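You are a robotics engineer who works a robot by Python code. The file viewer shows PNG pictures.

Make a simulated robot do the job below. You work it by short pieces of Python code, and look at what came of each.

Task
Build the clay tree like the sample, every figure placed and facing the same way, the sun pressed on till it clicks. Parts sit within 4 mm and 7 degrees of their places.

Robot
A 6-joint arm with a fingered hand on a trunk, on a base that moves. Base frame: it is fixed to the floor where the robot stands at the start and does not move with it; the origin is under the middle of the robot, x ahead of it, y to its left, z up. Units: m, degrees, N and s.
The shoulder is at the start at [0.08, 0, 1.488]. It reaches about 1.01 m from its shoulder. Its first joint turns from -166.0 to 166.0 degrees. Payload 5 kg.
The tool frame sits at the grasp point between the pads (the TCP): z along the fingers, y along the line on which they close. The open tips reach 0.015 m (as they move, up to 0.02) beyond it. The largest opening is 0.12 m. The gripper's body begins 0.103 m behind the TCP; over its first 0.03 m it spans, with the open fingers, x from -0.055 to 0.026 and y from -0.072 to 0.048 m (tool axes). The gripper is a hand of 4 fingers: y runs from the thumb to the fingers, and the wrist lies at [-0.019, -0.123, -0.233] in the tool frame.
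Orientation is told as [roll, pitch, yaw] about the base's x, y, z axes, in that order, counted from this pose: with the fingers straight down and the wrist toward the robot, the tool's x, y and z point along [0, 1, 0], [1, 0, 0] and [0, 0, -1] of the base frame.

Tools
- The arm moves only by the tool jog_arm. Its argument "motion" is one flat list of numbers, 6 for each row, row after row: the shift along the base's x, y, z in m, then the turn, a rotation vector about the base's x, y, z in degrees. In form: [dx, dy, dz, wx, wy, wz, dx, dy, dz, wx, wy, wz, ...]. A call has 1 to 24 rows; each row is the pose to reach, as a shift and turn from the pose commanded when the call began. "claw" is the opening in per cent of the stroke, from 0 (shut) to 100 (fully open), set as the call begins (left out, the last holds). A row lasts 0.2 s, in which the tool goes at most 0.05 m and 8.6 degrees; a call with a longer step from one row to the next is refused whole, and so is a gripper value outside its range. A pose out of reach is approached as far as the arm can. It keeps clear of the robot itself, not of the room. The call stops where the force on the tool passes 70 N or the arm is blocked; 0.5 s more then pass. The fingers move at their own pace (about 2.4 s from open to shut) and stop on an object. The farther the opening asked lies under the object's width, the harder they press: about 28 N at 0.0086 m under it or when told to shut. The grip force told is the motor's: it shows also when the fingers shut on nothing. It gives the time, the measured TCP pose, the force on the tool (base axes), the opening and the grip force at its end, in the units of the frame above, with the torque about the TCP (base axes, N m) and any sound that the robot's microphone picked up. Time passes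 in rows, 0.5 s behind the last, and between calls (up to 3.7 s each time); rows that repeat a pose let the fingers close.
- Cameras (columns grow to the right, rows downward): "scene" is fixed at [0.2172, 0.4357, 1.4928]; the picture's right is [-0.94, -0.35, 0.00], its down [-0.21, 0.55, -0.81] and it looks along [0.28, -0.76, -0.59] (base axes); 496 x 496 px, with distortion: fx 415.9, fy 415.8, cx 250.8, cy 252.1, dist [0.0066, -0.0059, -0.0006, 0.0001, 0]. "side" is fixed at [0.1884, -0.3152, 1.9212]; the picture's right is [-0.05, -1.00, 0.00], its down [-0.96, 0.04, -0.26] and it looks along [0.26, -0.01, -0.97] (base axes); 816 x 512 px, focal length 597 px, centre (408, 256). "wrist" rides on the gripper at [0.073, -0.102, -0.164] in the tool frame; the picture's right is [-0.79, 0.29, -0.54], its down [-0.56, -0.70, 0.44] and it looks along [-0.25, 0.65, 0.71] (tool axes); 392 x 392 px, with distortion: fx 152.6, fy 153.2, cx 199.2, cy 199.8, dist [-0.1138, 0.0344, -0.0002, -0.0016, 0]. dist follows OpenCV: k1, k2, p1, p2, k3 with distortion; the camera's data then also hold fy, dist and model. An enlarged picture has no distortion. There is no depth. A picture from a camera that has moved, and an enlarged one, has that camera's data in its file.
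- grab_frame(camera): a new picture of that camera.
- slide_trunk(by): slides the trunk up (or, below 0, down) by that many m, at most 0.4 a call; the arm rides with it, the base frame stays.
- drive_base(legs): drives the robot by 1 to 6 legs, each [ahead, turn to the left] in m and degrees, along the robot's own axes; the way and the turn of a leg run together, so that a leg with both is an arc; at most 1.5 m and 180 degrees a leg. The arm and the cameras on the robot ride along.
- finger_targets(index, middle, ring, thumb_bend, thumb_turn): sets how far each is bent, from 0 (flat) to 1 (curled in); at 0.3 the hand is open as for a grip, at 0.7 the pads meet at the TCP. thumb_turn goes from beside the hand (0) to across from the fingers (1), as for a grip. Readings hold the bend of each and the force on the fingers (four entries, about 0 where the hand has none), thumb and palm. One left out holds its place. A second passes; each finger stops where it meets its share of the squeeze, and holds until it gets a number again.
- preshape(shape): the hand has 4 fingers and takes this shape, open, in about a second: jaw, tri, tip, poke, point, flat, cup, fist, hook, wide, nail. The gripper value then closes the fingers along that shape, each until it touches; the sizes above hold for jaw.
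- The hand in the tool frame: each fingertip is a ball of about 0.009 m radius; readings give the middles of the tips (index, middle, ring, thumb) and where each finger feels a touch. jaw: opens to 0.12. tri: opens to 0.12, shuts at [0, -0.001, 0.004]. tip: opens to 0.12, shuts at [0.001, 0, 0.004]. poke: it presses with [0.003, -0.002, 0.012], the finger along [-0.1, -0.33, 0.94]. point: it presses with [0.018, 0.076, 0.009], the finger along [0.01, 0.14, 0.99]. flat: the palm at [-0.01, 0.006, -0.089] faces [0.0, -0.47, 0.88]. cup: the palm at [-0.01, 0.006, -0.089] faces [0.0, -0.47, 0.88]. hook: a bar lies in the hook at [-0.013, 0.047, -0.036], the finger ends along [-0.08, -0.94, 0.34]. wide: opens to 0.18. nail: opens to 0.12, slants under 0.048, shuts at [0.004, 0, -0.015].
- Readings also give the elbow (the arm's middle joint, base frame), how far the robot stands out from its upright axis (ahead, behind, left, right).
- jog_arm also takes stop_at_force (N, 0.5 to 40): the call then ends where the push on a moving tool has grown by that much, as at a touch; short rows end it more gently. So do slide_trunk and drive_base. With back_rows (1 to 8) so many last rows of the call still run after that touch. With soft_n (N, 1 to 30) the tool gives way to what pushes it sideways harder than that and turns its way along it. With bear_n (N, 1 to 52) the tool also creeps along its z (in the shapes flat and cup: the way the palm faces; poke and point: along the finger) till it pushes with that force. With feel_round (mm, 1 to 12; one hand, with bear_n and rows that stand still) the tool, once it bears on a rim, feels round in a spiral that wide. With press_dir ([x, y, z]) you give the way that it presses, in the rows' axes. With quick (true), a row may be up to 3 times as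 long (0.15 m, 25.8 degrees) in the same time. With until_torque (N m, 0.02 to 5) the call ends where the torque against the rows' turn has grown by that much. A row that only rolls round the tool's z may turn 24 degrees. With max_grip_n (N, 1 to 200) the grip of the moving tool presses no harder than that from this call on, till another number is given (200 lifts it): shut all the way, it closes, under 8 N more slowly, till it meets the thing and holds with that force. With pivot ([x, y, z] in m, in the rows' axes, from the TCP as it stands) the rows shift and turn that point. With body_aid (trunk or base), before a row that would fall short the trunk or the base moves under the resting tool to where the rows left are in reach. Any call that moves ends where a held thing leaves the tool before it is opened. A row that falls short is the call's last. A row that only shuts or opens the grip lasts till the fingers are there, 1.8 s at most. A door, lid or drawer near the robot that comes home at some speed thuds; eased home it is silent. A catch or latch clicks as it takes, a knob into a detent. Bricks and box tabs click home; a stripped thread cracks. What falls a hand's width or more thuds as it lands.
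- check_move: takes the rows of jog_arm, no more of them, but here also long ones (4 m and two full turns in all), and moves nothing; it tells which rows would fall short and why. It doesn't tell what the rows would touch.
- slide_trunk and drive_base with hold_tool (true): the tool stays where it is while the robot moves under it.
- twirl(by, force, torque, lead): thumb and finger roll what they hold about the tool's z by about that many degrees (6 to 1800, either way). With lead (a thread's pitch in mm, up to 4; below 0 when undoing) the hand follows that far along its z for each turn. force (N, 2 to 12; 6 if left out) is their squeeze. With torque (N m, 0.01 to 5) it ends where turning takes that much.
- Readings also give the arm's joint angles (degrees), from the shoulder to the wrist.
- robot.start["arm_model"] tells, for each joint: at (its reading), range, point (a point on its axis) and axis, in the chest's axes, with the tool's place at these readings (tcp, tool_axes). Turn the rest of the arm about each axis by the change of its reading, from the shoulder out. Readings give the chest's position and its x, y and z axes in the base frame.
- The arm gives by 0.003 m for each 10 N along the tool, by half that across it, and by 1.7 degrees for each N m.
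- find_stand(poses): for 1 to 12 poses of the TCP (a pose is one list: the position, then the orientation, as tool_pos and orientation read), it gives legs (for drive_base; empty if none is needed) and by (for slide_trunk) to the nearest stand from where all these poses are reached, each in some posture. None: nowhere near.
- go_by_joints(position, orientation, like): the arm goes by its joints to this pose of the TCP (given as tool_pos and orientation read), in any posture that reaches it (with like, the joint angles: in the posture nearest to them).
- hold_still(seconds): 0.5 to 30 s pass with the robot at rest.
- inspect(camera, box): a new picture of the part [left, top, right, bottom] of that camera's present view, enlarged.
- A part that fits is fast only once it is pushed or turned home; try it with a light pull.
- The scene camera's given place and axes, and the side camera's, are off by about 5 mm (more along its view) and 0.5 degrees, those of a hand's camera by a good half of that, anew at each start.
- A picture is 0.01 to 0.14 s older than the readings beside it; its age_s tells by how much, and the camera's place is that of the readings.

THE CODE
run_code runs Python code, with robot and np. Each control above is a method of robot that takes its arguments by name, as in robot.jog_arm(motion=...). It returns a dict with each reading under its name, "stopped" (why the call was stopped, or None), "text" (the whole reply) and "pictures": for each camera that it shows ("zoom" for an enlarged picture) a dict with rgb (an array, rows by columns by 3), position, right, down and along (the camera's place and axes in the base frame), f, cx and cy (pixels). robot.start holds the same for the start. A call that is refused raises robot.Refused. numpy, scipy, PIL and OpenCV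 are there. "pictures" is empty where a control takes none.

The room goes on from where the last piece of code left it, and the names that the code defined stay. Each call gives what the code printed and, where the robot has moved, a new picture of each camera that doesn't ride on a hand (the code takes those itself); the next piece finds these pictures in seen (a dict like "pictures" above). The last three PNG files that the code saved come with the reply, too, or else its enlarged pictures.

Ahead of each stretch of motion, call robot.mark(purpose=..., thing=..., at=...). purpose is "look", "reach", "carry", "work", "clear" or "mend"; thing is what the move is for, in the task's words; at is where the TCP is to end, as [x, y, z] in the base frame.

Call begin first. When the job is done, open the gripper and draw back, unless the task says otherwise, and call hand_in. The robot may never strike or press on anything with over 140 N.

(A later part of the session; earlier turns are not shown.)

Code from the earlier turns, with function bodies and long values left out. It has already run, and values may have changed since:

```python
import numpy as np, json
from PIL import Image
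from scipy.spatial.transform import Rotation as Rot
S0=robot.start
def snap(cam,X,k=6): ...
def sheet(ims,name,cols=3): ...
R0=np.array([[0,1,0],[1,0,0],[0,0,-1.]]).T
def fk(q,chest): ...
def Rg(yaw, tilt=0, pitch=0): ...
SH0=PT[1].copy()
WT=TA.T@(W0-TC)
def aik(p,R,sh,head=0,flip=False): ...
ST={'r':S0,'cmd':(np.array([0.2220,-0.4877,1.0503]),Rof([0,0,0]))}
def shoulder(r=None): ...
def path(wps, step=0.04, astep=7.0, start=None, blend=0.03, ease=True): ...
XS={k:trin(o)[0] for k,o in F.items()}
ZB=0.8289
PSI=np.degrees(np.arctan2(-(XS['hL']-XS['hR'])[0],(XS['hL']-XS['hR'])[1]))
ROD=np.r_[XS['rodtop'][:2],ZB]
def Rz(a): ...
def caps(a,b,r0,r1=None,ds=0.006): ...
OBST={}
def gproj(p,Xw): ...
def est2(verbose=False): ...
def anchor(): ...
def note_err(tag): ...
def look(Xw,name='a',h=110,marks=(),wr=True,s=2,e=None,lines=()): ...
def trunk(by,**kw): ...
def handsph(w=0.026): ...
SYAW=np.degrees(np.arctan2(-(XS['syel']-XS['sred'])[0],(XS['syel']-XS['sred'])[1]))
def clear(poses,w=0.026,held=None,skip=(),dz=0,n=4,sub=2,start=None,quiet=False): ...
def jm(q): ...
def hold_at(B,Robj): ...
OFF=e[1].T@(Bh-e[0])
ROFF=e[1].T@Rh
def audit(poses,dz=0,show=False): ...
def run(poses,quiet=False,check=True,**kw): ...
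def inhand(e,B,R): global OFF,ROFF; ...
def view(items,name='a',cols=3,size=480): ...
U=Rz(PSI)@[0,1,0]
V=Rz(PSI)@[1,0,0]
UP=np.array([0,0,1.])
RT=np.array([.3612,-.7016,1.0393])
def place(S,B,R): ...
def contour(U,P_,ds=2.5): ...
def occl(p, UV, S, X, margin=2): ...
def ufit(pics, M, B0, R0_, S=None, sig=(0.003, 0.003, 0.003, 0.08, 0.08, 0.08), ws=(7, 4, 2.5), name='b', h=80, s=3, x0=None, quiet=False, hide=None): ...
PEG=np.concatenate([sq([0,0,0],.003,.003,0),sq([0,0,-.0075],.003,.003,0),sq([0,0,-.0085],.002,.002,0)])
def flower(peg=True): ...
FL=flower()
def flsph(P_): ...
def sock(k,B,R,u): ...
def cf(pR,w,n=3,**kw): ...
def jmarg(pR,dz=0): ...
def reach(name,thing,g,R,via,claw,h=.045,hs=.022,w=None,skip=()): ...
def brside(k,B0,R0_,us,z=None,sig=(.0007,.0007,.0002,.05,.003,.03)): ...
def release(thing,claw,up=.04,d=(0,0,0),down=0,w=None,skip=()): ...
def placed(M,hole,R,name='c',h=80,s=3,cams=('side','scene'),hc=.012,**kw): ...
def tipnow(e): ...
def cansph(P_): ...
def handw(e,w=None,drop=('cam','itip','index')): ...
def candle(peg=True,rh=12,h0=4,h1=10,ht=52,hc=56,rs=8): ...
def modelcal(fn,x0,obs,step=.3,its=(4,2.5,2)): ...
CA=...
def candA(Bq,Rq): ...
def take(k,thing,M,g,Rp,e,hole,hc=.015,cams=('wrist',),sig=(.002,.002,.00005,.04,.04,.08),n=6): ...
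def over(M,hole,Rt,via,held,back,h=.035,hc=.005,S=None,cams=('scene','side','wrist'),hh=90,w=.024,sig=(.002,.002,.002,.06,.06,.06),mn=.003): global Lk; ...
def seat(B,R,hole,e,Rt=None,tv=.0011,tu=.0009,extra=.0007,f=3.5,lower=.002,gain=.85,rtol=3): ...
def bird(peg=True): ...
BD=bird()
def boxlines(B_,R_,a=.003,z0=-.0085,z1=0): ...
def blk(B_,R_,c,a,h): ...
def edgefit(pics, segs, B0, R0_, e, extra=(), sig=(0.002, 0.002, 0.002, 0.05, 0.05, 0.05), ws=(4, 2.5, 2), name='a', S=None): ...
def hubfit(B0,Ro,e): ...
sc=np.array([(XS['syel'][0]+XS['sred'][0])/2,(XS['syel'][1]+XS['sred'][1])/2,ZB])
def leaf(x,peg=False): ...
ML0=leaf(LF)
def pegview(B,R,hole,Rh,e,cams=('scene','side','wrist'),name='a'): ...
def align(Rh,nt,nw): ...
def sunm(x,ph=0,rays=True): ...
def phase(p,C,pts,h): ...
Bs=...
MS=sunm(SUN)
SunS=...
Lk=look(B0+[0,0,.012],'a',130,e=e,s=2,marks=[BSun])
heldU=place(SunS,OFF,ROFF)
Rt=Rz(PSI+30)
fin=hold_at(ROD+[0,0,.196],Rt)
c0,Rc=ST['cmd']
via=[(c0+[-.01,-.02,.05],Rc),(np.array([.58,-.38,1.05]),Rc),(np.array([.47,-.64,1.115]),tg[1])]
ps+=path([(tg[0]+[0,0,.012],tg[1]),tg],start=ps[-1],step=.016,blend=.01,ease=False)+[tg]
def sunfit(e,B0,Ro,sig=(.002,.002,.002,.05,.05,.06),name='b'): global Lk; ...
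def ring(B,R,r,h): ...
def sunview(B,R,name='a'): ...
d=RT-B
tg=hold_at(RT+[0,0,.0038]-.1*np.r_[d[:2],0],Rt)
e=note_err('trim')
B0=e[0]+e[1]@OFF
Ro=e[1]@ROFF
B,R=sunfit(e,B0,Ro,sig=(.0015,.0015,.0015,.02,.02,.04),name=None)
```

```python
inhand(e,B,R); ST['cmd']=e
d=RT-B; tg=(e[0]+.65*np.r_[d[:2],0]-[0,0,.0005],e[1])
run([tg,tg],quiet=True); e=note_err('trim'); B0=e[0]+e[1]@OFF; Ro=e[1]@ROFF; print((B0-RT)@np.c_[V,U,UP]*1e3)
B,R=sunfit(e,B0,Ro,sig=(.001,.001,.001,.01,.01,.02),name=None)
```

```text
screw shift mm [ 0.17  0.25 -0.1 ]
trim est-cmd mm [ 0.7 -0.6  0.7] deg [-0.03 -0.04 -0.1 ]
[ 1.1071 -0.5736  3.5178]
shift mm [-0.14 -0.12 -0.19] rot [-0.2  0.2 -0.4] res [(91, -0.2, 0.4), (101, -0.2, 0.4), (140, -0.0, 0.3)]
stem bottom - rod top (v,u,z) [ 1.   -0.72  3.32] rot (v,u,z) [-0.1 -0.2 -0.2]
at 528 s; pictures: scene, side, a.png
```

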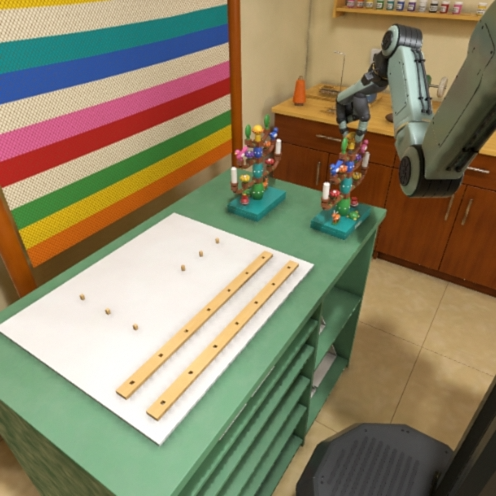

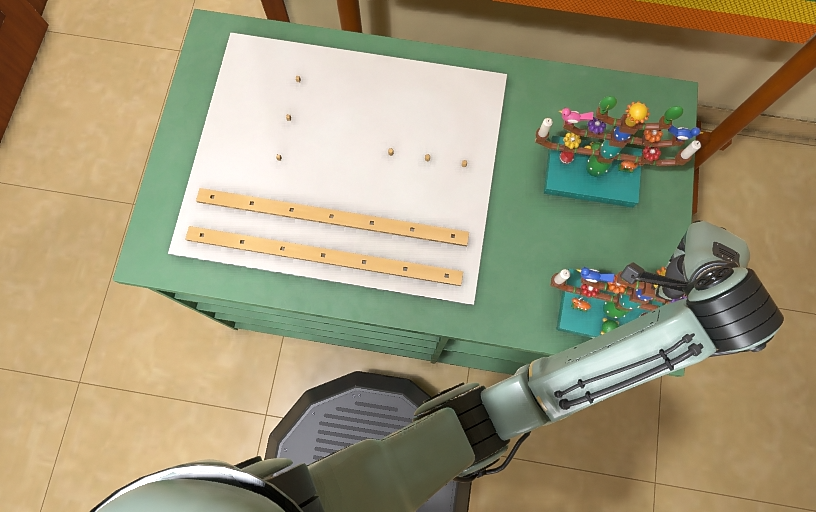

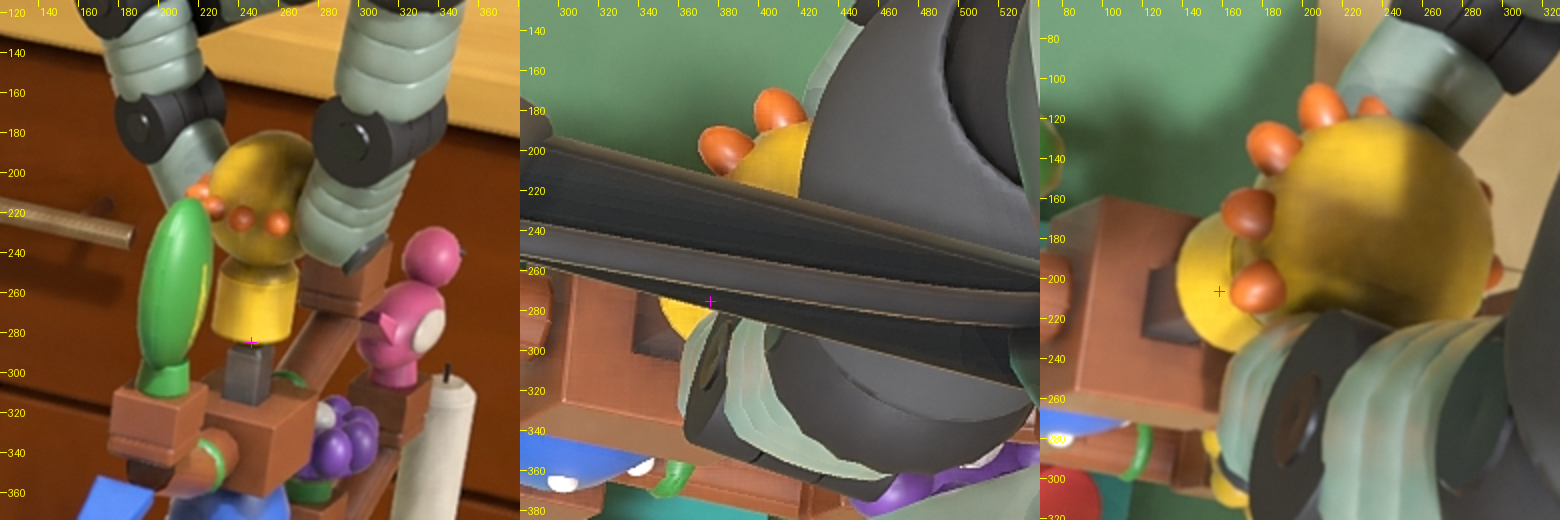

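```python
inhand(e,B,R); ST['cmd']=e
d=RT-B; tg=(e[0]+.8*np.r_[d[:2],0]-[0,0,.0008],e[1])
run([tg,tg],quiet=True); e=note_err('trim'); B0=e[0]+e[1]@OFF; Ro=e[1]@ROFF; print((B0-RT)@np.c_[V,U,UP]*1e3)
B,R=sunfit(e,B0,Ro,sig=(.001,.001,.001,.01,.01,.02),name=None)
```

```text
screw shift mm [-0.24  0.05 -0.09]
trim est-cmd mm [-0.5 -0.1  0.2] deg [ 0.01 -0.02 -0.04]
[-0.2016 -0.3589  2.7405]
shift mm [-0.01  0.09  0.27] rot [-0.  -0.1  0. ] res [(90, -0.2, 0.3), (101, -0.1, 0.4), (141, -0.0, 0.2)]
stem bottom - rod top (v,u,z) [-0.23 -0.28  3.01] rot (v,u,z) [-0.  -0.4 -0.2]
at 529 s; pictures: scene, side, a.png
```

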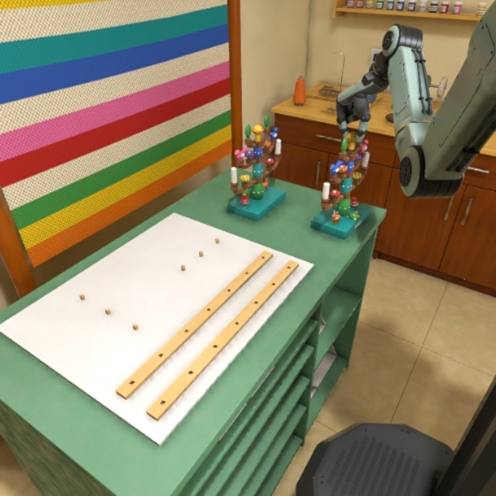

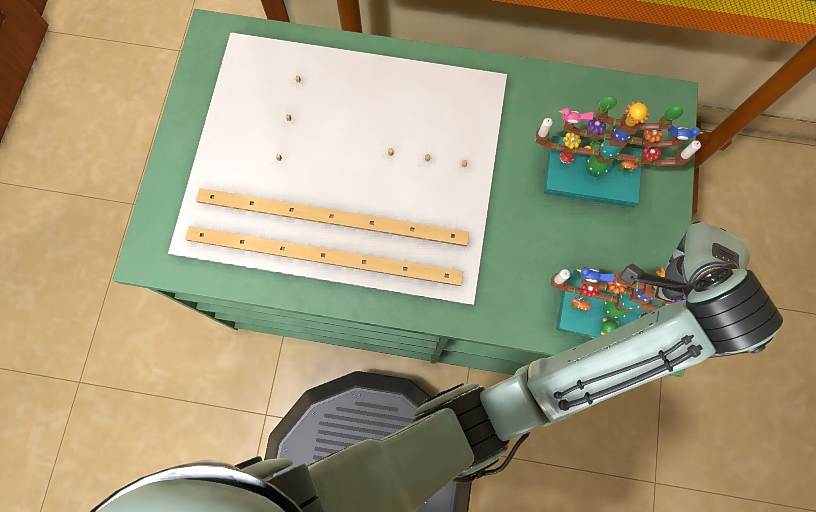

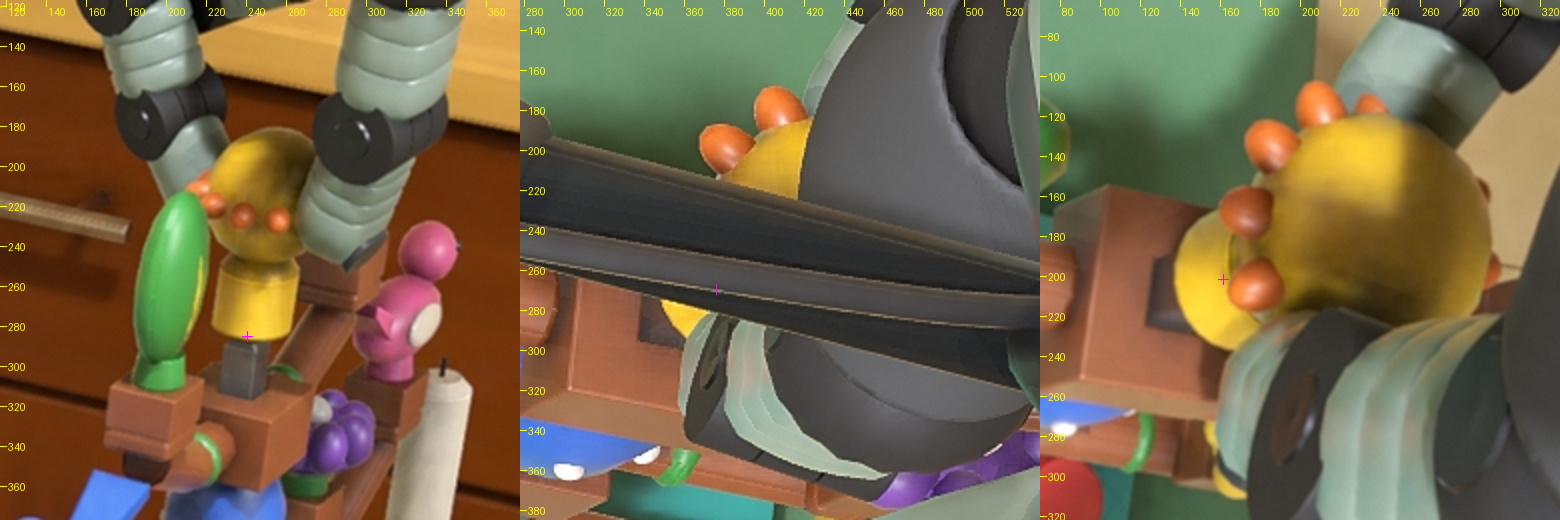

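```python
inhand(e,B,R); ST['cmd']=e
r=trunk(-.018,stop_at_force=5); print(r['text'][:1500]); e=est2(); B0=e[0]+e[1]@OFF; Ro=e[1]@ROFF; print('h',(B0-ROD)@np.c_[V,U,UP]*1e3)
B,R=sunfit(e,B0,Ro,sig=(.001,.001,.002,.03,.03,.04),name=None); print((B-ROD)[2]*1e3); sunview(B,R,'c')
```

```text
t 530.5 stop the force on the tool changed by as much as was asked; the commanded pose is now the measured one p [ 0.3627 -0.703   1.0608] o [-3.6, 5.3, -33.8] p-cmd mm [-0.3  1.6  3.2] F [0.6, -0.3, 0.3] w 0.021 g 14.4 q [56.6, 21.8, 0.0, 105.5, 14.8, -98.3, -29.4] chest [0.0161, -0.1909, 1.4931]
    ['touch: [[0.0026, 0.0114, 0.0049], -, -, [0.0004, -0.0158, 0.0041]]', 'heard: snap']
clock: 530.5
tool_pos: [0.3627, -0.703, 1.0608]
orientation: [-3.6, 5.3, -33.8]
wrist_force: [0.6, -0.3, 0.3]
wrist_torque: [0.0, 0.0, 0.0]
gripper_width: 0.021
grasp_force: 14.4
shape: tip
bend: [0.64, 1.0, 1.0, 0.61, 1.0]
finger forces: [13.2, 0.0, 0.0, 0.1, 13.2, 0.0]
fingertips: [[0.0025, 0.0172, 0.0054], [-0.011, -0.0021, -0.07], [-0.0333, -0.0051, -0.0783], [0.0009, -0.0241, 0.0029]]
touch: [[0.0026, 0.0114, 0.0049], -, -, [0.0004, -0.0158, 0.0041]]
joint angles: [56.6, 21.8, 0.0, 105.5, 14.8, -98.3, -29.4]
elbow: [0.1646, -0.3833, 1.1326]
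trunk travel left (down, up): [-0.775, 0.065]
robot x, y, heading: [0.0172, -0.1892, -11.2]
stands out: [0.503, 0.296, 0.338, 0.501]
chest position: [0.0161, -0.1909, 1.4931]
chest axes: [[0.9808, -0.1949, 0.0001], [0.1949, 0.9808, 0.0], [-0.0001, 0.0, 1.0]]
heard: snap
stopped: the force on the tool changed by as much as was asked; the commanded pose is now the measured one
h [ -0.1852   0.141  197.4855]
shift mm [-0.03 -0.29 -0.03] rot [-0.7  0.3 -0.2] res [(89, -0.1, 0.3), (96, -0.1, 0.5), (143, -0.0, 0.3)]
stem bottom - rod top (v,u,z) [ -0.16  -0.13 -11.62] rot (v,u,z) [-0.8 -0.2 -0.4]
197.4529270504044
tile 0 x0,y0 198 197 scale 6
tile 1 x0,y0 337 184 scale 4
tile 2 x0,y0 130 121 scale 4
at 530 s; pictures: scene, side, a.png, c.png
```

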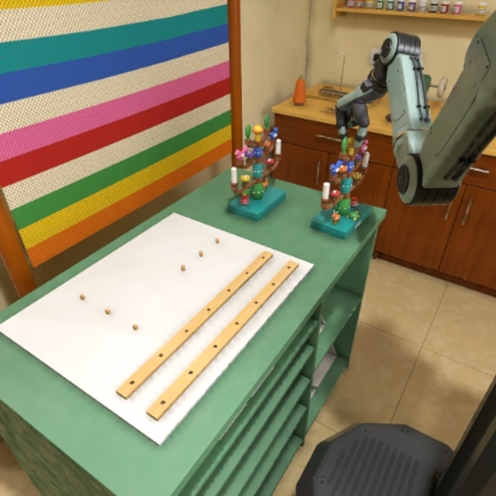

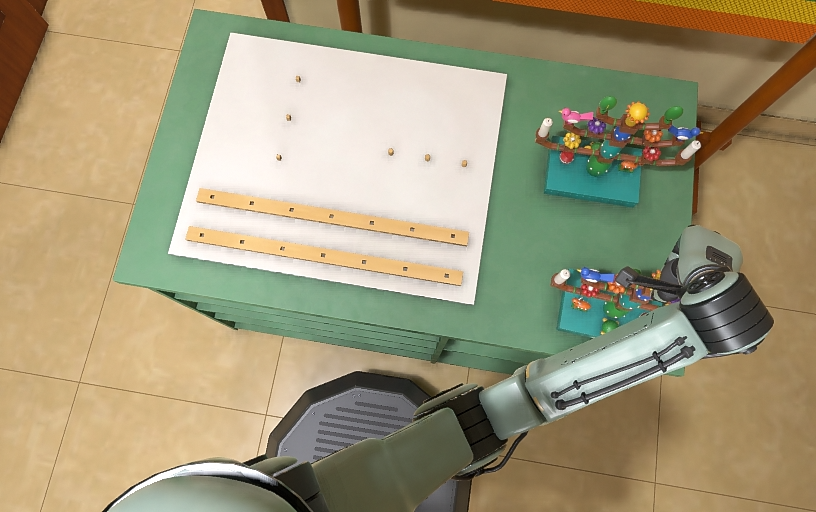

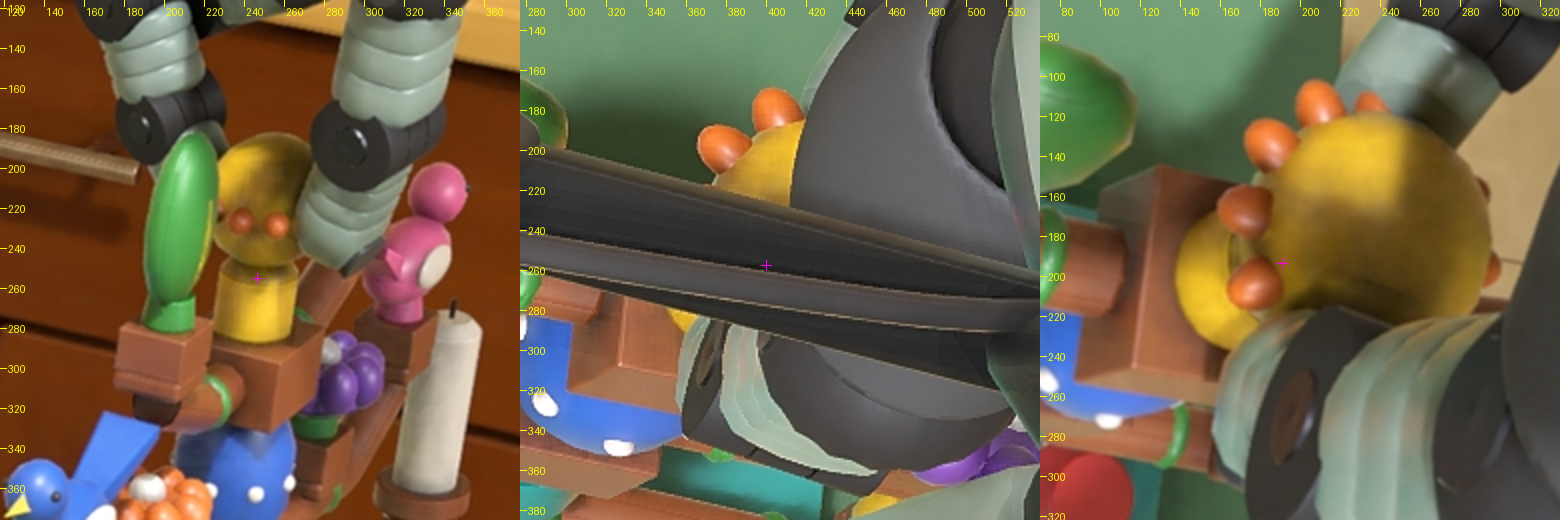

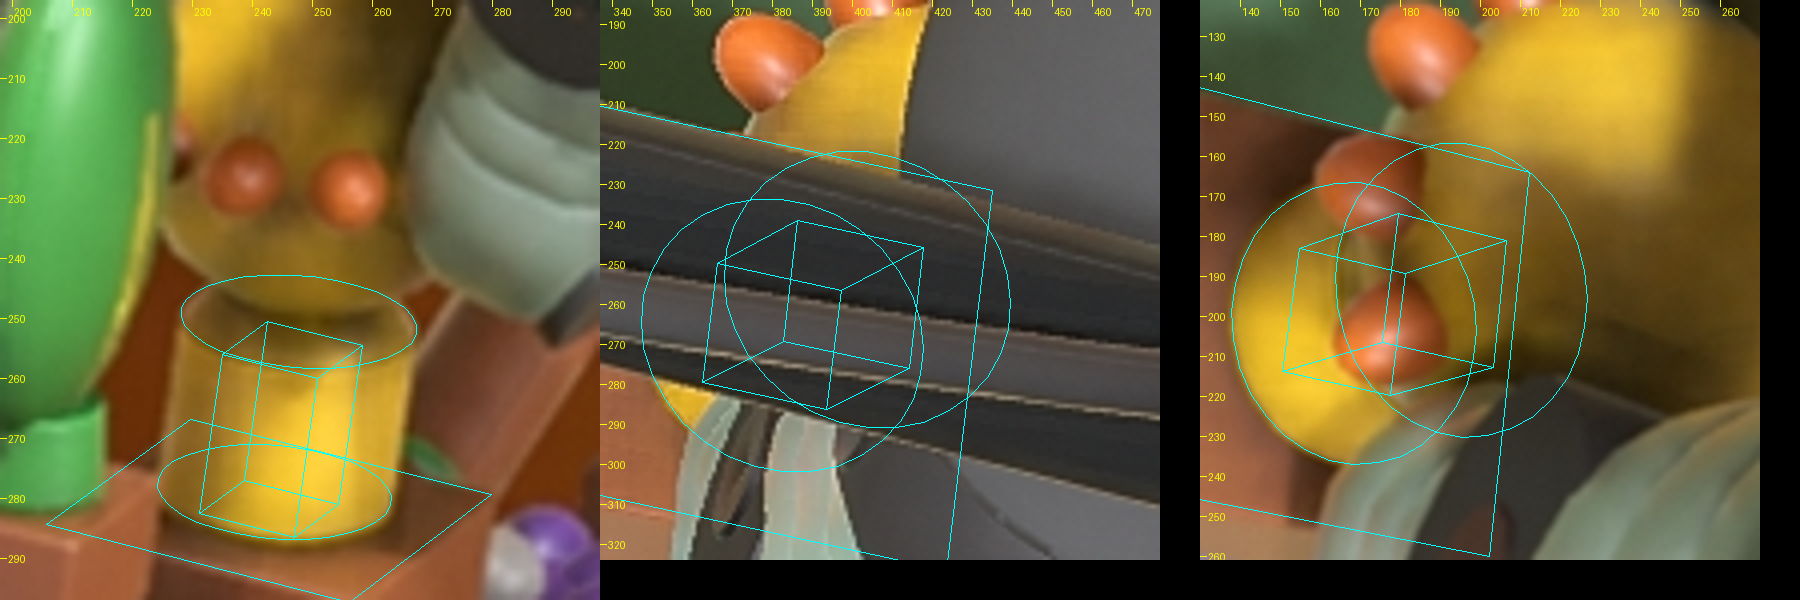

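```python
Bsn,Rsn=B,R; inhand(e,B,R); anchor(); c,Rc=ST['cmd']
robot.mark(purpose='work',thing='sun',at=list(map(float,c+[0,0,.002])))
r=run([(c+[0,0,.001],Rc)]+[(c+[0,0,.002],Rc)]*4,check=False,stop_at_force=3.5); print([l for l in r['text'].split('\n') if any(k in l for k in('force','heard','stopped'))])
e=est2(); B0=e[0]+e[1]@OFF; Ro=e[1]@ROFF; print('hand rose',(e[0]-c)*1e3)
B,R=sunfit(e,B0,Ro,sig=(.001,.001,.002,.03,.03,.04),name=None); print((B-ROD)[2]*1e3)
```

```text
t 531.7 stop stopped in row 4: the force on the tool changed by as much as was asked; the commanded pose now lies on the row's line, as far along as the tool got p [ 0.3628 -0.7033  1.061 ] o [-3.6, 5.3, -33.8] p-cmd mm [0. 0. 0.] F [-0.4, 1.4, -1.1] w 0.0209 g 13.8 q [56.6, 21.8, 0.0, 105.5, 14.8, -98.4, -29.4] chest [0.0162, -0.1911, 1.4932]
    ['mean force: [-0.82, 1.84, -3.15]', 'touch: [[0.0029, 0.0108, 0.0041], -, -, [0.0009, -0.0156, 0.0043]]', "joints allow a turn about the tool's z of: [100.0, -50.0]", "stopped in row 4: the force on the tool changed by as much as was asked; the commanded pose now lies on the row's line, as far along as the tool got"]
['wrist_force: [-0.4, 1.4, -1.1]', 'mean force: [-0.82, 1.84, -3.15]', 'grasp_force: 13.8', 'finger forces: [12.4, 0.0, 0.1, 0.0, 13.4, 0.0]', "stopped in row 4: the force on the tool changed by as much as was asked; the commanded pose now lies on the row's line, as far along as the tool got"]
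hand rose [-0.0455 -0.1295  0.1051]
shift mm [ 0.03  0.17 -0.11] rot [-0.  -0.  -0.1] res [(91, -0.1, 0.4), (98, -0.1, 0.6), (144, -0.0, 0.4)]
stem bottom - rod top (v,u,z) [ -0.21  -0.08 -11.62] rot (v,u,z) [-0.8 -0.2 -0.5]
197.4551718528017
at 532 s; pictures: scene, side, a.png
```

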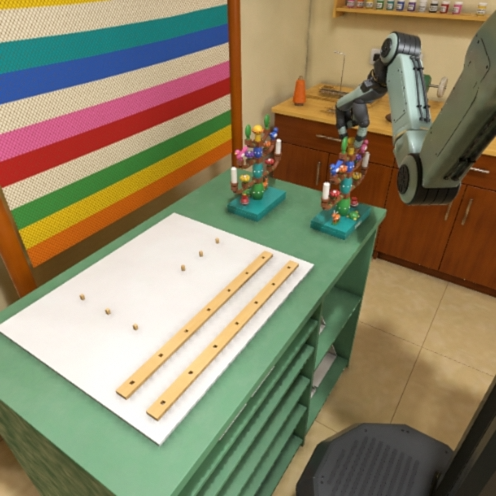

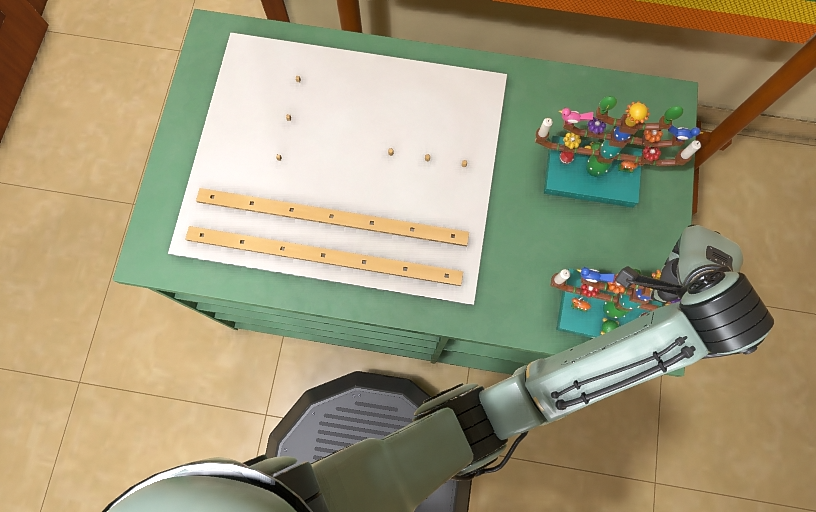

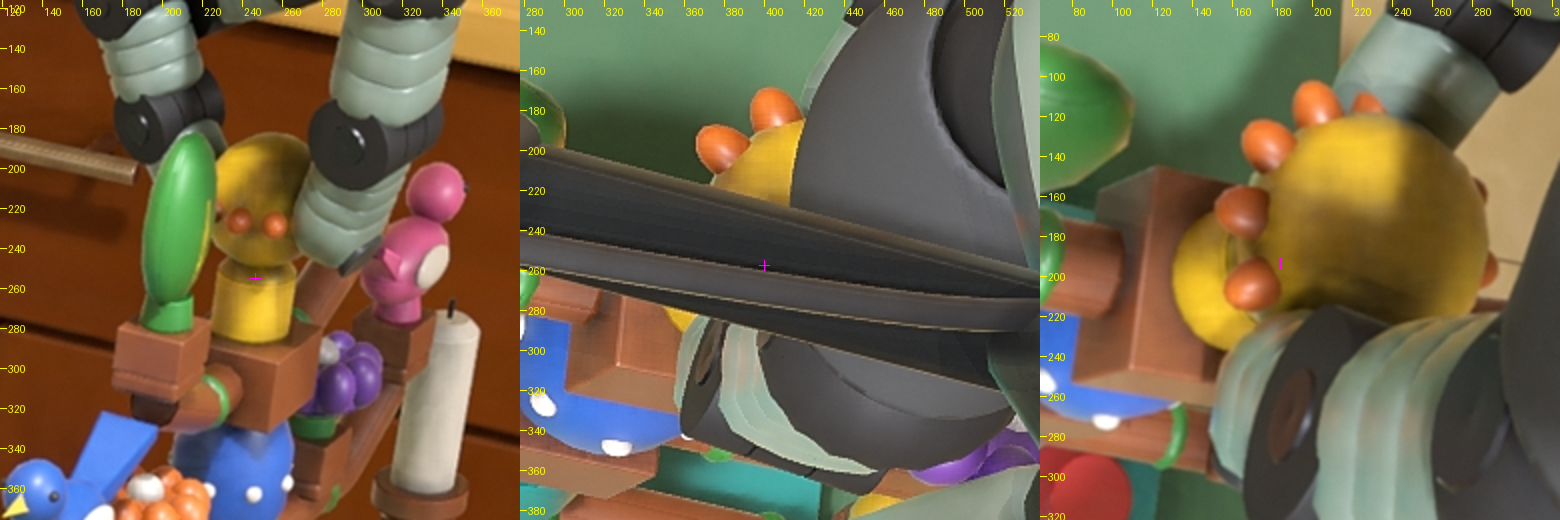

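```python
OBST['sunP']=place(SunS,B,R)
TP=np.array([ROD+u*U+v*V+[0,0,h] for u,v,h in[(0,0,.24),(.052,0,.25),(-.052,0,.25),(.11,0,.2),(-.12,0,.2),(.128,0,.16),(-.128,0,.16),(.128,0,.1),(-.128,0,.1),(.06,-.01,.02),(-.06,-.01,.02),(0,-.04,.01),(0,0,.1),(.08,-.06,0),(-.08,-.06,0)]])
CP={c:np.array(S0['pictures'][c]['position']) for c in('side','scene')}
def armsph(p,R_,dz=0):
    sh,h=shoulder(); sh=sh+[0,0,dz]; q=aik(p,R_,sh,h)
    if q is None: return None,None
    el=Rz(h)@(fk(q,np.zeros(3))[2][2]-SH0)+sh; H=np.concatenate(list(handsph(.05).values()))
    return q,np.r_[np.c_[p+H[:,:3]@R_.T,H[:,3]],caps(p+R_@WT,el,.055,.06,.03),caps(el,sh,.06,.07,.03)]
def vis(A):
    o={}
    for c,C in CP.items():
        d=TP-C; L=np.linalg.norm(d,axis=1); d/=L[:,None]; w=A[None,:,:3]-C; t=np.clip((w*d[:,None]).sum(2),0,L[:,None])
        o[c]=(np.linalg.norm(w-t[...,None]*d[:,None],axis=2)-A[None,:,3]).min(1)
    return o
c0,Rc=ST['cmd']; res=[]
for x in np.arange(.12,.62,.05):
  for y in np.arange(-.95,-.55,.05):
    for z in(1.12,1.17,1.22):
      for yaw,t,pt in((-35,0,0),(-35,-10,10),(-60,0,10),(-60,-15,15)):
        p=np.array([x,y,z]); R_=Rg(yaw,t,pt); q,A=armsph(p,R_)
        if q is None or jm(q)<8: continue
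        dd=min((np.linalg.norm(A[:,None,:3]-OBST[k][None,:,:3],axis=2)-A[:,None,3]-OBST[k][None,:,3]).min() for k in('sunP','leafAP','leafBP','pinkP','sample'))
        if dd<.08: continue
        o=vis(A); res.append((round(min(o['side'].min(),o['scene'].min()),3),round(np.linalg.norm(p-c0),3),p.round(2),(yaw,t,pt),round(jm(q)),round(dd,3)))
for r_ in sorted([r_ for r_ in res if r_[0]>-.002],key=lambda r_:r_[1])[:12]: print(r_)
print(sorted(res,key=lambda r_:-r_[0])[:3])
```

```text
(np.float64(0.008), np.float64(0.151), array([ 0.27, -0.75,  1.17]), (-35, -10, 10), 15, np.float64(0.086))
(np.float64(0.002), np.float64(0.151), array([ 0.27, -0.75,  1.17]), (-60, 0, 10), 17, np.float64(0.093))
(np.float64(0.008), np.float64(0.152), array([ 0.32, -0.8 ,  1.17]), (-35, 0, 0), 11, np.float64(0.087))
(np.float64(0.023), np.float64(0.155), array([ 0.22, -0.7 ,  1.12]), (-35, -10, 10), 17, np.float64(0.095))
(np.float64(0.022), np.float64(0.155), array([ 0.22, -0.7 ,  1.12]), (-60, 0, 10), 19, np.float64(0.102))
(np.float64(0.012), np.float64(0.155), array([ 0.22, -0.7 ,  1.12]), (-60, -15, 15), 14, np.float64(0.103))
(np.float64(0.04), np.float64(0.161), array([ 0.22, -0.75,  1.12]), (-35, -10, 10), 20, np.float64(0.091))
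(np.float64(0.005), np.float64(0.161), array([ 0.22, -0.75,  1.12]), (-60, 0, 10), 23, np.float64(0.103))
(np.float64(0.004), np.float64(0.161), array([ 0.22, -0.75,  1.12]), (-60, -15, 15), 22, np.float64(0.103))
(np.float64(0.008), np.float64(0.163), array([ 0.22, -0.65,  1.12]), (-35, -10, 10), 14, np.float64(0.107))
(np.float64(0.021), np.float64(0.163), array([ 0.22, -0.65,  1.12]), (-60, 0, 10), 11, np.float64(0.114))
(np.float64(0.018), np.float64(0.164), array([ 0.32, -0.85,  1.12]), (-35, 0, 0), 22, np.float64(0.084))
[(np.float64(0.161), np.float64(0.29), array([ 0.12, -0.85,  1.12]), (-35, -10, 10), 22, np.float64(0.2)), (np.float64(0.158), np.float64(0.304), array([ 0.12, -0.85,  1.17]), (-35, -10, 10), 17, np.float64(0.227)), (np.float64(0.157), np.float64(0.283), array([ 0.12, -0.8 ,  1.17]), (-35, -10, 10), 13, np.float64(0.212))]
at 532 s; pictures: none, as the robot has not moved
```

```python
anchor(); c,Rc=ST['cmd']; pe=np.array([.22,-.76,1.145]); Re_=Rg(-35,-8,10)
ps=[(c,Rc),(c,Rc)]+path([(c+[0,0,.065],Rc),(pe,Re_)],step=.028,blend=.018,ease=True); ps+=[ps[-1]]
m=clear(ps[2:],.048,n=6); assert audit(ps) and m>.004
robot.mark(purpose='clear',thing='sun',at=list(map(float,pe)))
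r=run(ps,claw=45); print([l for l in r['text'].split('\n') if 'heard' in l])
def zoomat(cam,X,k):
    return snap(cam,X,k)
ims=[]
for cam,k in(('side',3.6),('scene',4)):
    for X in(ROD+[0,0,.125],sc+[0,0,.125]):
        ims.append(Image.fromarray(snap(cam,X,k)['rgb']))
sheet(ims[:2],'a',2); sheet([i.resize((900,900),Image.BICUBIC) for i in ims[2:]],'b',2)
```

```text
clearance [('ttip-sunP', 5, 0), ('itip-sunP', 7, 0), ('curl-leafBP', 16, 0), ('index-sunP', 22, 0), ('curl-sunP', 24, 0), ('thumb-sunP', 25, 0)]
rows 12 margin 7.9 at 4 qmin [  57.   22.  105.   15. -107.  -42.] qmax [ 79.  27. 115.  34. -98. -28.] maxstep 4.0
t 535.7 stop None p [ 0.2172 -0.7607  1.1426] o [-7.9, -9.9, -33.9] p-cmd mm [-2.8 -0.7 -2.4] F [0.5, -0.7, -0.1] w 0.0535 g 0.0 q [79.2, 22.5, 0.0, 114.0, 33.6, -98.6, -41.9] chest [0.0163, -0.1911, 1.4931]
    ["joints allow a turn about the tool's z of: [120.0, -40.0]"]
[]
at 536 s; pictures: scene, side, a.png, b.png
```

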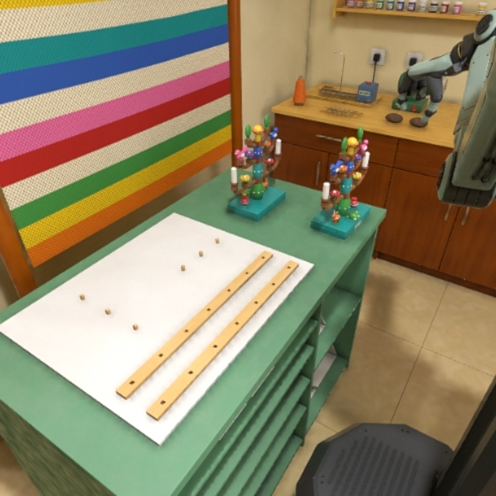

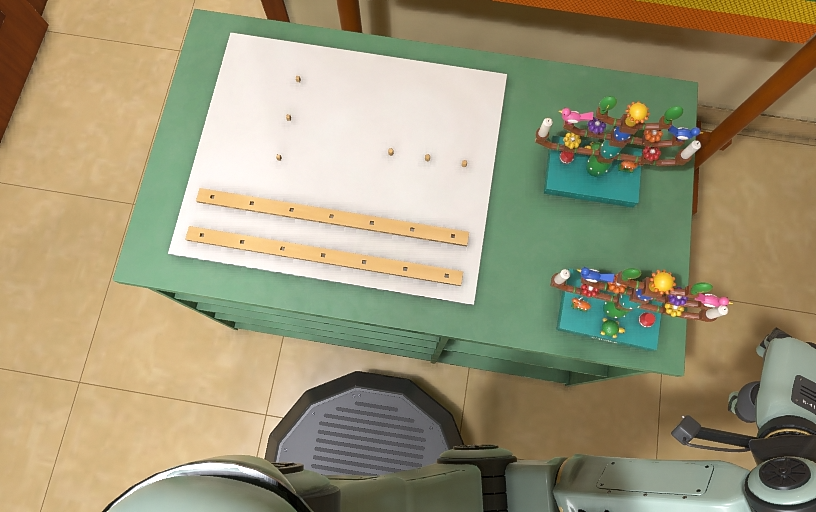

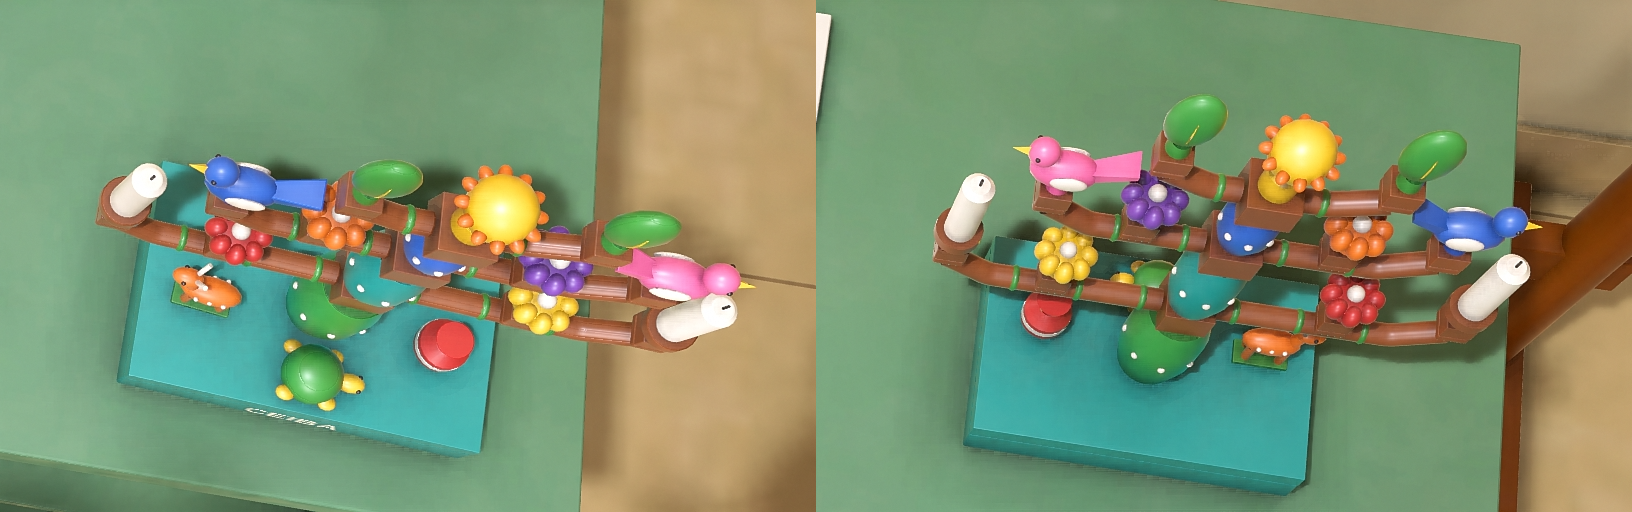

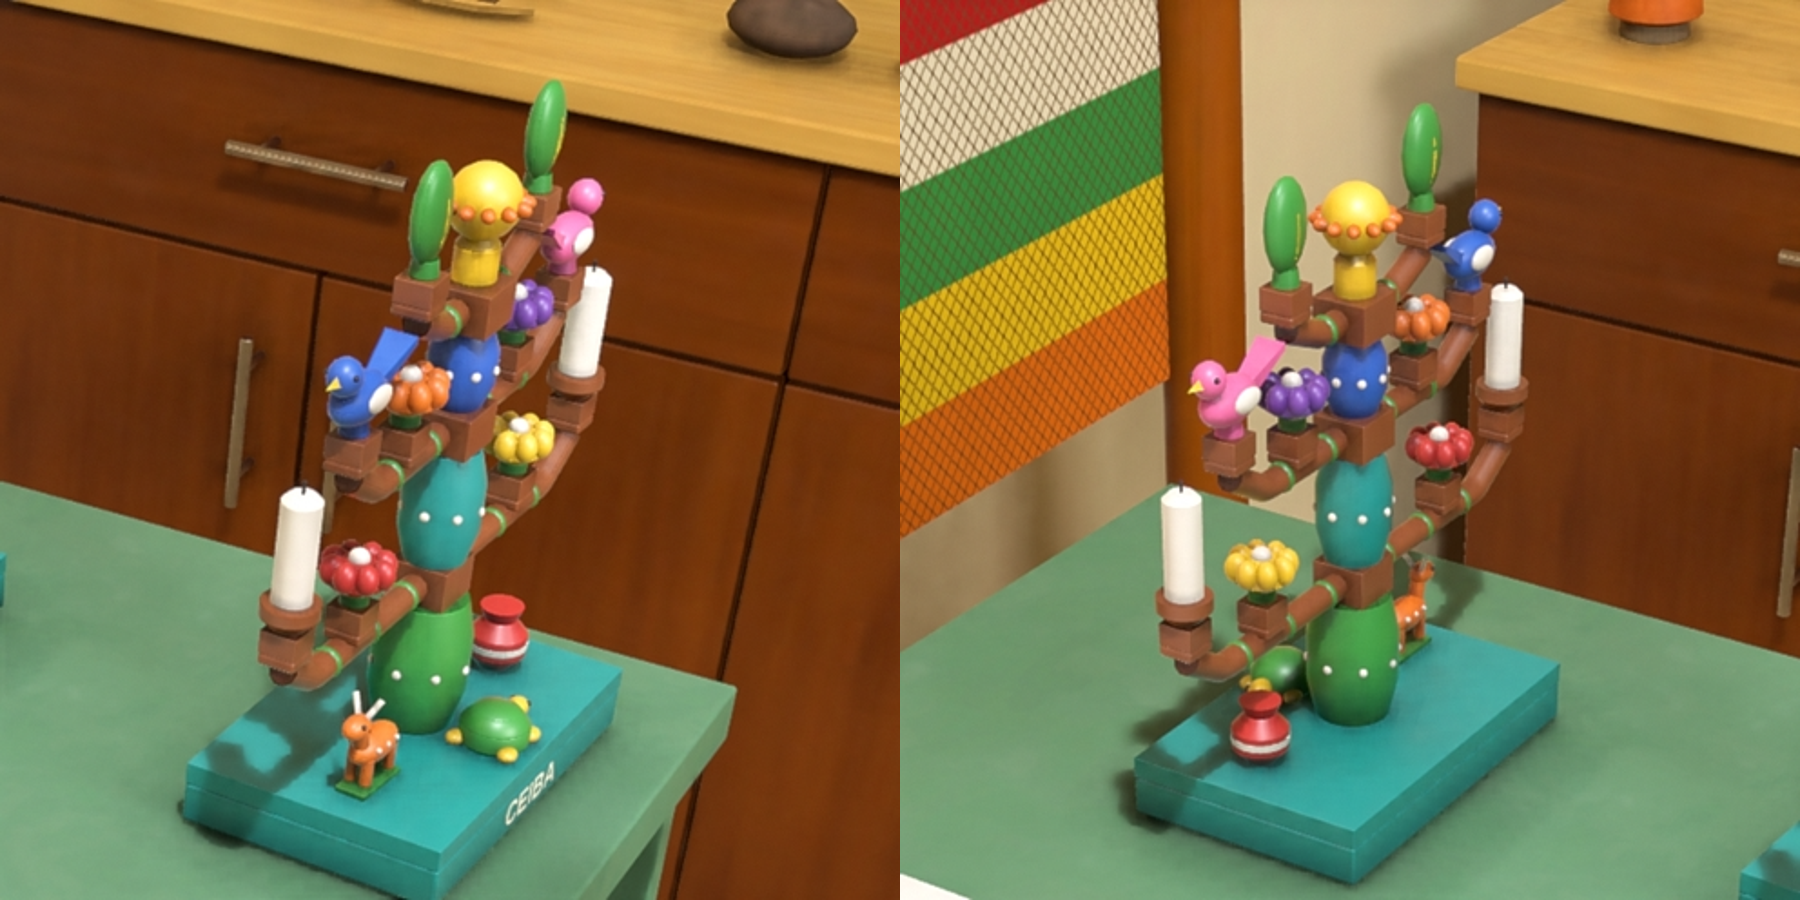

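```python
print(type(FL),type(CA),type(BD)); 
FLm=FL if isinstance(FL,list) else flower(FL); CAm=CA; BDm=bird(False)
def nopeg(M): return [m for m in M if m[0] is not PEG and m[0][:,2].min()>-.004]
items=[('sun',MS,0,196.8,0,.02),('leaf+',ML0,52,216,0,.022),('leaf-',ML0,-52,216,0,.022),('blue bird',BDm,94,168,180,.018),('pink bird',BDm,-94,168,0,.018),
('orange',nopeg(FLm),48,154,0,.012),('purple',nopeg(FLm),-48,154,0,.012),('red',nopeg(FLm),72,86,0,.012),('yellow',nopeg(FLm),-72,86,0,.012),('candle+',nopeg(CAm),128,100,0,.03),('candle-',nopeg(CAm),-128,100,0,.03)]
SC0=np.array([Bs[0],Bs[1],ZB]); RES={}
for nm,M,u,h,yw,hc in items:
    o=[]
    for O_,Y_ in((ROD,PSI),(SC0,SYAW+180)):
        X=O_+Rz(Y_)@[0,u*1e-3,h*1e-3]; pics={c:snap(c,X+[0,0,hc]) for c in('side','scene')}
        B,R=ufit(pics,M,X,Rz(Y_+yw),name='t',quiet=True,sig=(.0015,.0015,.0015,.04,.04,.08),h=110,s=2)
        RES[nm,O_ is ROD]=Image.open('t.png').copy()
        o.append(((Rz(-Y_)@(B-X)*1e3).round(1),Rot.from_matrix(Rz(-Y_)@R@Rz(-yw)).as_euler('xyz',degrees=True).round(1)))
    print('%-10s build'%nm,*o[0],'| sample',*o[1])
sheet([RES[i[0],True].resize((600,300)) for i in items],'a',3)
```

```text
<class 'list'> <class 'list'> <class 'list'>
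sun        build [-0.1 -0.2  0.4] [-0.3  0.   0.4] | sample [-0.  0. -0.] [-0.1 -0.1  0. ]
leaf+      build [-1.2 -0.5 -0.1] [ 0.5  0.  -0.4] | sample [-0.2  0.1  0.7] [0.1 0.2 0.3]
leaf-      build [ 0.7 -0.5 -0.2] [-0.1  0.   0.3] | sample [-0.1  0.   0.8] [0.1 0.3 0. ]
blue bird  build [ 0.1 -0.2 -0.1] [-0.7 -0.8 -0.9] | sample [-0.3  0.1  0.7] [0.1 1.7 0.1]
pink bird  build [ 0.9 -0.6 -0.3] [-0.7 -1.  -0.7] | sample [-0.4 -0.1  0.5] [0.4 1.  0.4]
orange     build [-0.6 -0.5 -0.3] [ 0.3  1.5 -0.1] | sample [0.7 0.1 0.2] [ 0.3 -2.2 -0.6]
purple     build [ 0.2  0.2 -0.1] [0.9 0.4 0.9] | sample [ 0.5 -0.1  0.2] [-0.5 -1.3  0.3]
red        build [ 0.6 -0.3 -0.1] [-0.5  0.  -0.6] | sample [1.1 0.2 0.2] [ 0.7 -3.  -0.8]
yellow     build [-0.7 -0.  -0.2] [-0.   0.6 -1.4] | sample [ 0.8 -0.3  0.1] [-0.6 -1.9 -0.3]
candle+    build [ 1.2 -0.2 -0.3] [0.2 0.5 0.8] | sample [ 0.8 -0.6  0.4] [-0.9 -1.   1.1]
candle-    build [-1.1  0.5 -0. ] [-0.6 -0.6  0.9] | sample [ 0.5 -0.2  0. ] [-0.4 -0.9  0.9]
at 536 s; pictures: t.png, a.png
```

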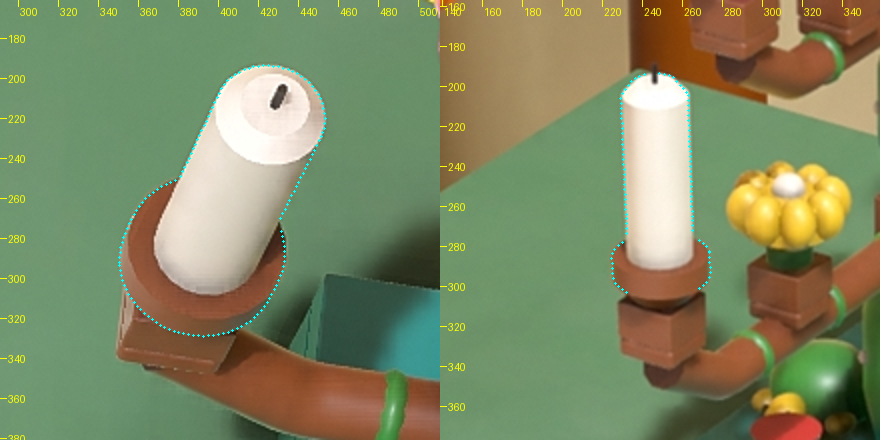

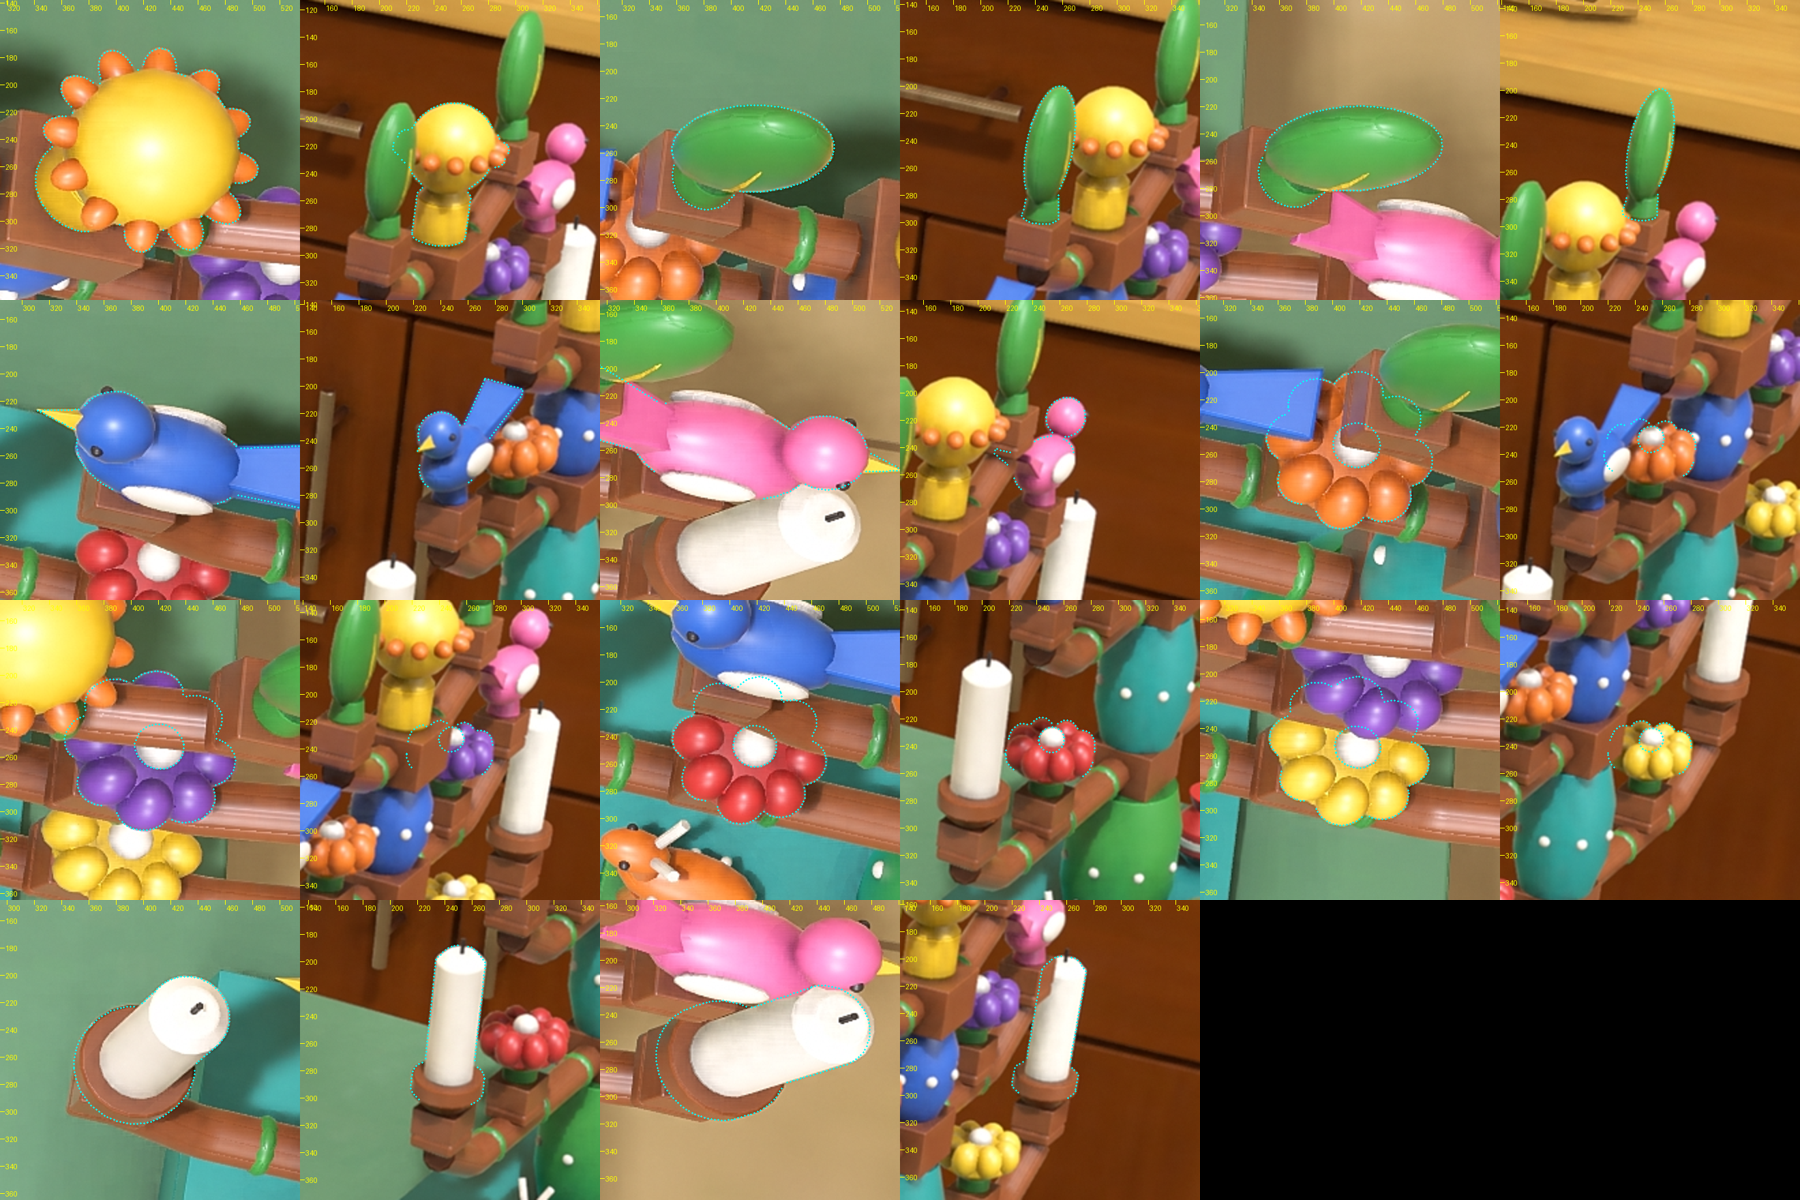

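```python
its=[]
for O_,Y_ in((ROD,PSI),(SC0,SYAW+180)):
    for nm,key in(('deer','hL'),('turtle','hF'),('pot','hR')):
        l=Rz(-PSI)@(XS[key]-ROD); X=O_+Rz(Y_)@l; X[2]=ZB
        for cam in('side','scene'):
            p=snap(cam,X+[0,0,.012]); hh={'deer':.003,'turtle':.008,'pot':.0}[nm]
            L=[gproj(p,X+np.array([[0,-.03,hh],[0,.03,hh]])@Rz(Y_).T),gproj(p,X+np.array([[-.02,0,hh],[.02,0,hh]])@Rz(Y_).T),gproj(p,X+np.array([[0,0,0],[0,0,.04]]))]
            its.append((p,gproj(p,X+[0,0,.012]),100,dict(lines=L)))
        if O_ is ROD: print(nm,(l*1e3).round(1))
view(its[:6],'a',3,size=600); view(its[6:],'b',3,size=600)
```

```text
deer [-10.3  60.2   0. ]
turtle [-38.2   0.2  -0. ]
pot [-10.4 -59.8   0. ]
tile 0 x0,y0 309 156 scale 3
tile 1 x0,y0 148 151 scale 3
tile 2 x0,y0 306 155 scale 3
tile 3 x0,y0 150 147 scale 3
tile 4 x0,y0 310 157 scale 3
tile 5 x0,y0 150 149 scale 3
tile 0 x0,y0 308 154 scale 3
tile 1 x0,y0 149 145 scale 3
tile 2 x0,y0 305 156 scale 3
tile 3 x0,y0 146 145 scale 3
tile 4 x0,y0 307 157 scale 3
tile 5 x0,y0 145 149 scale 3
at 536 s; pictures: a.png, b.png
```

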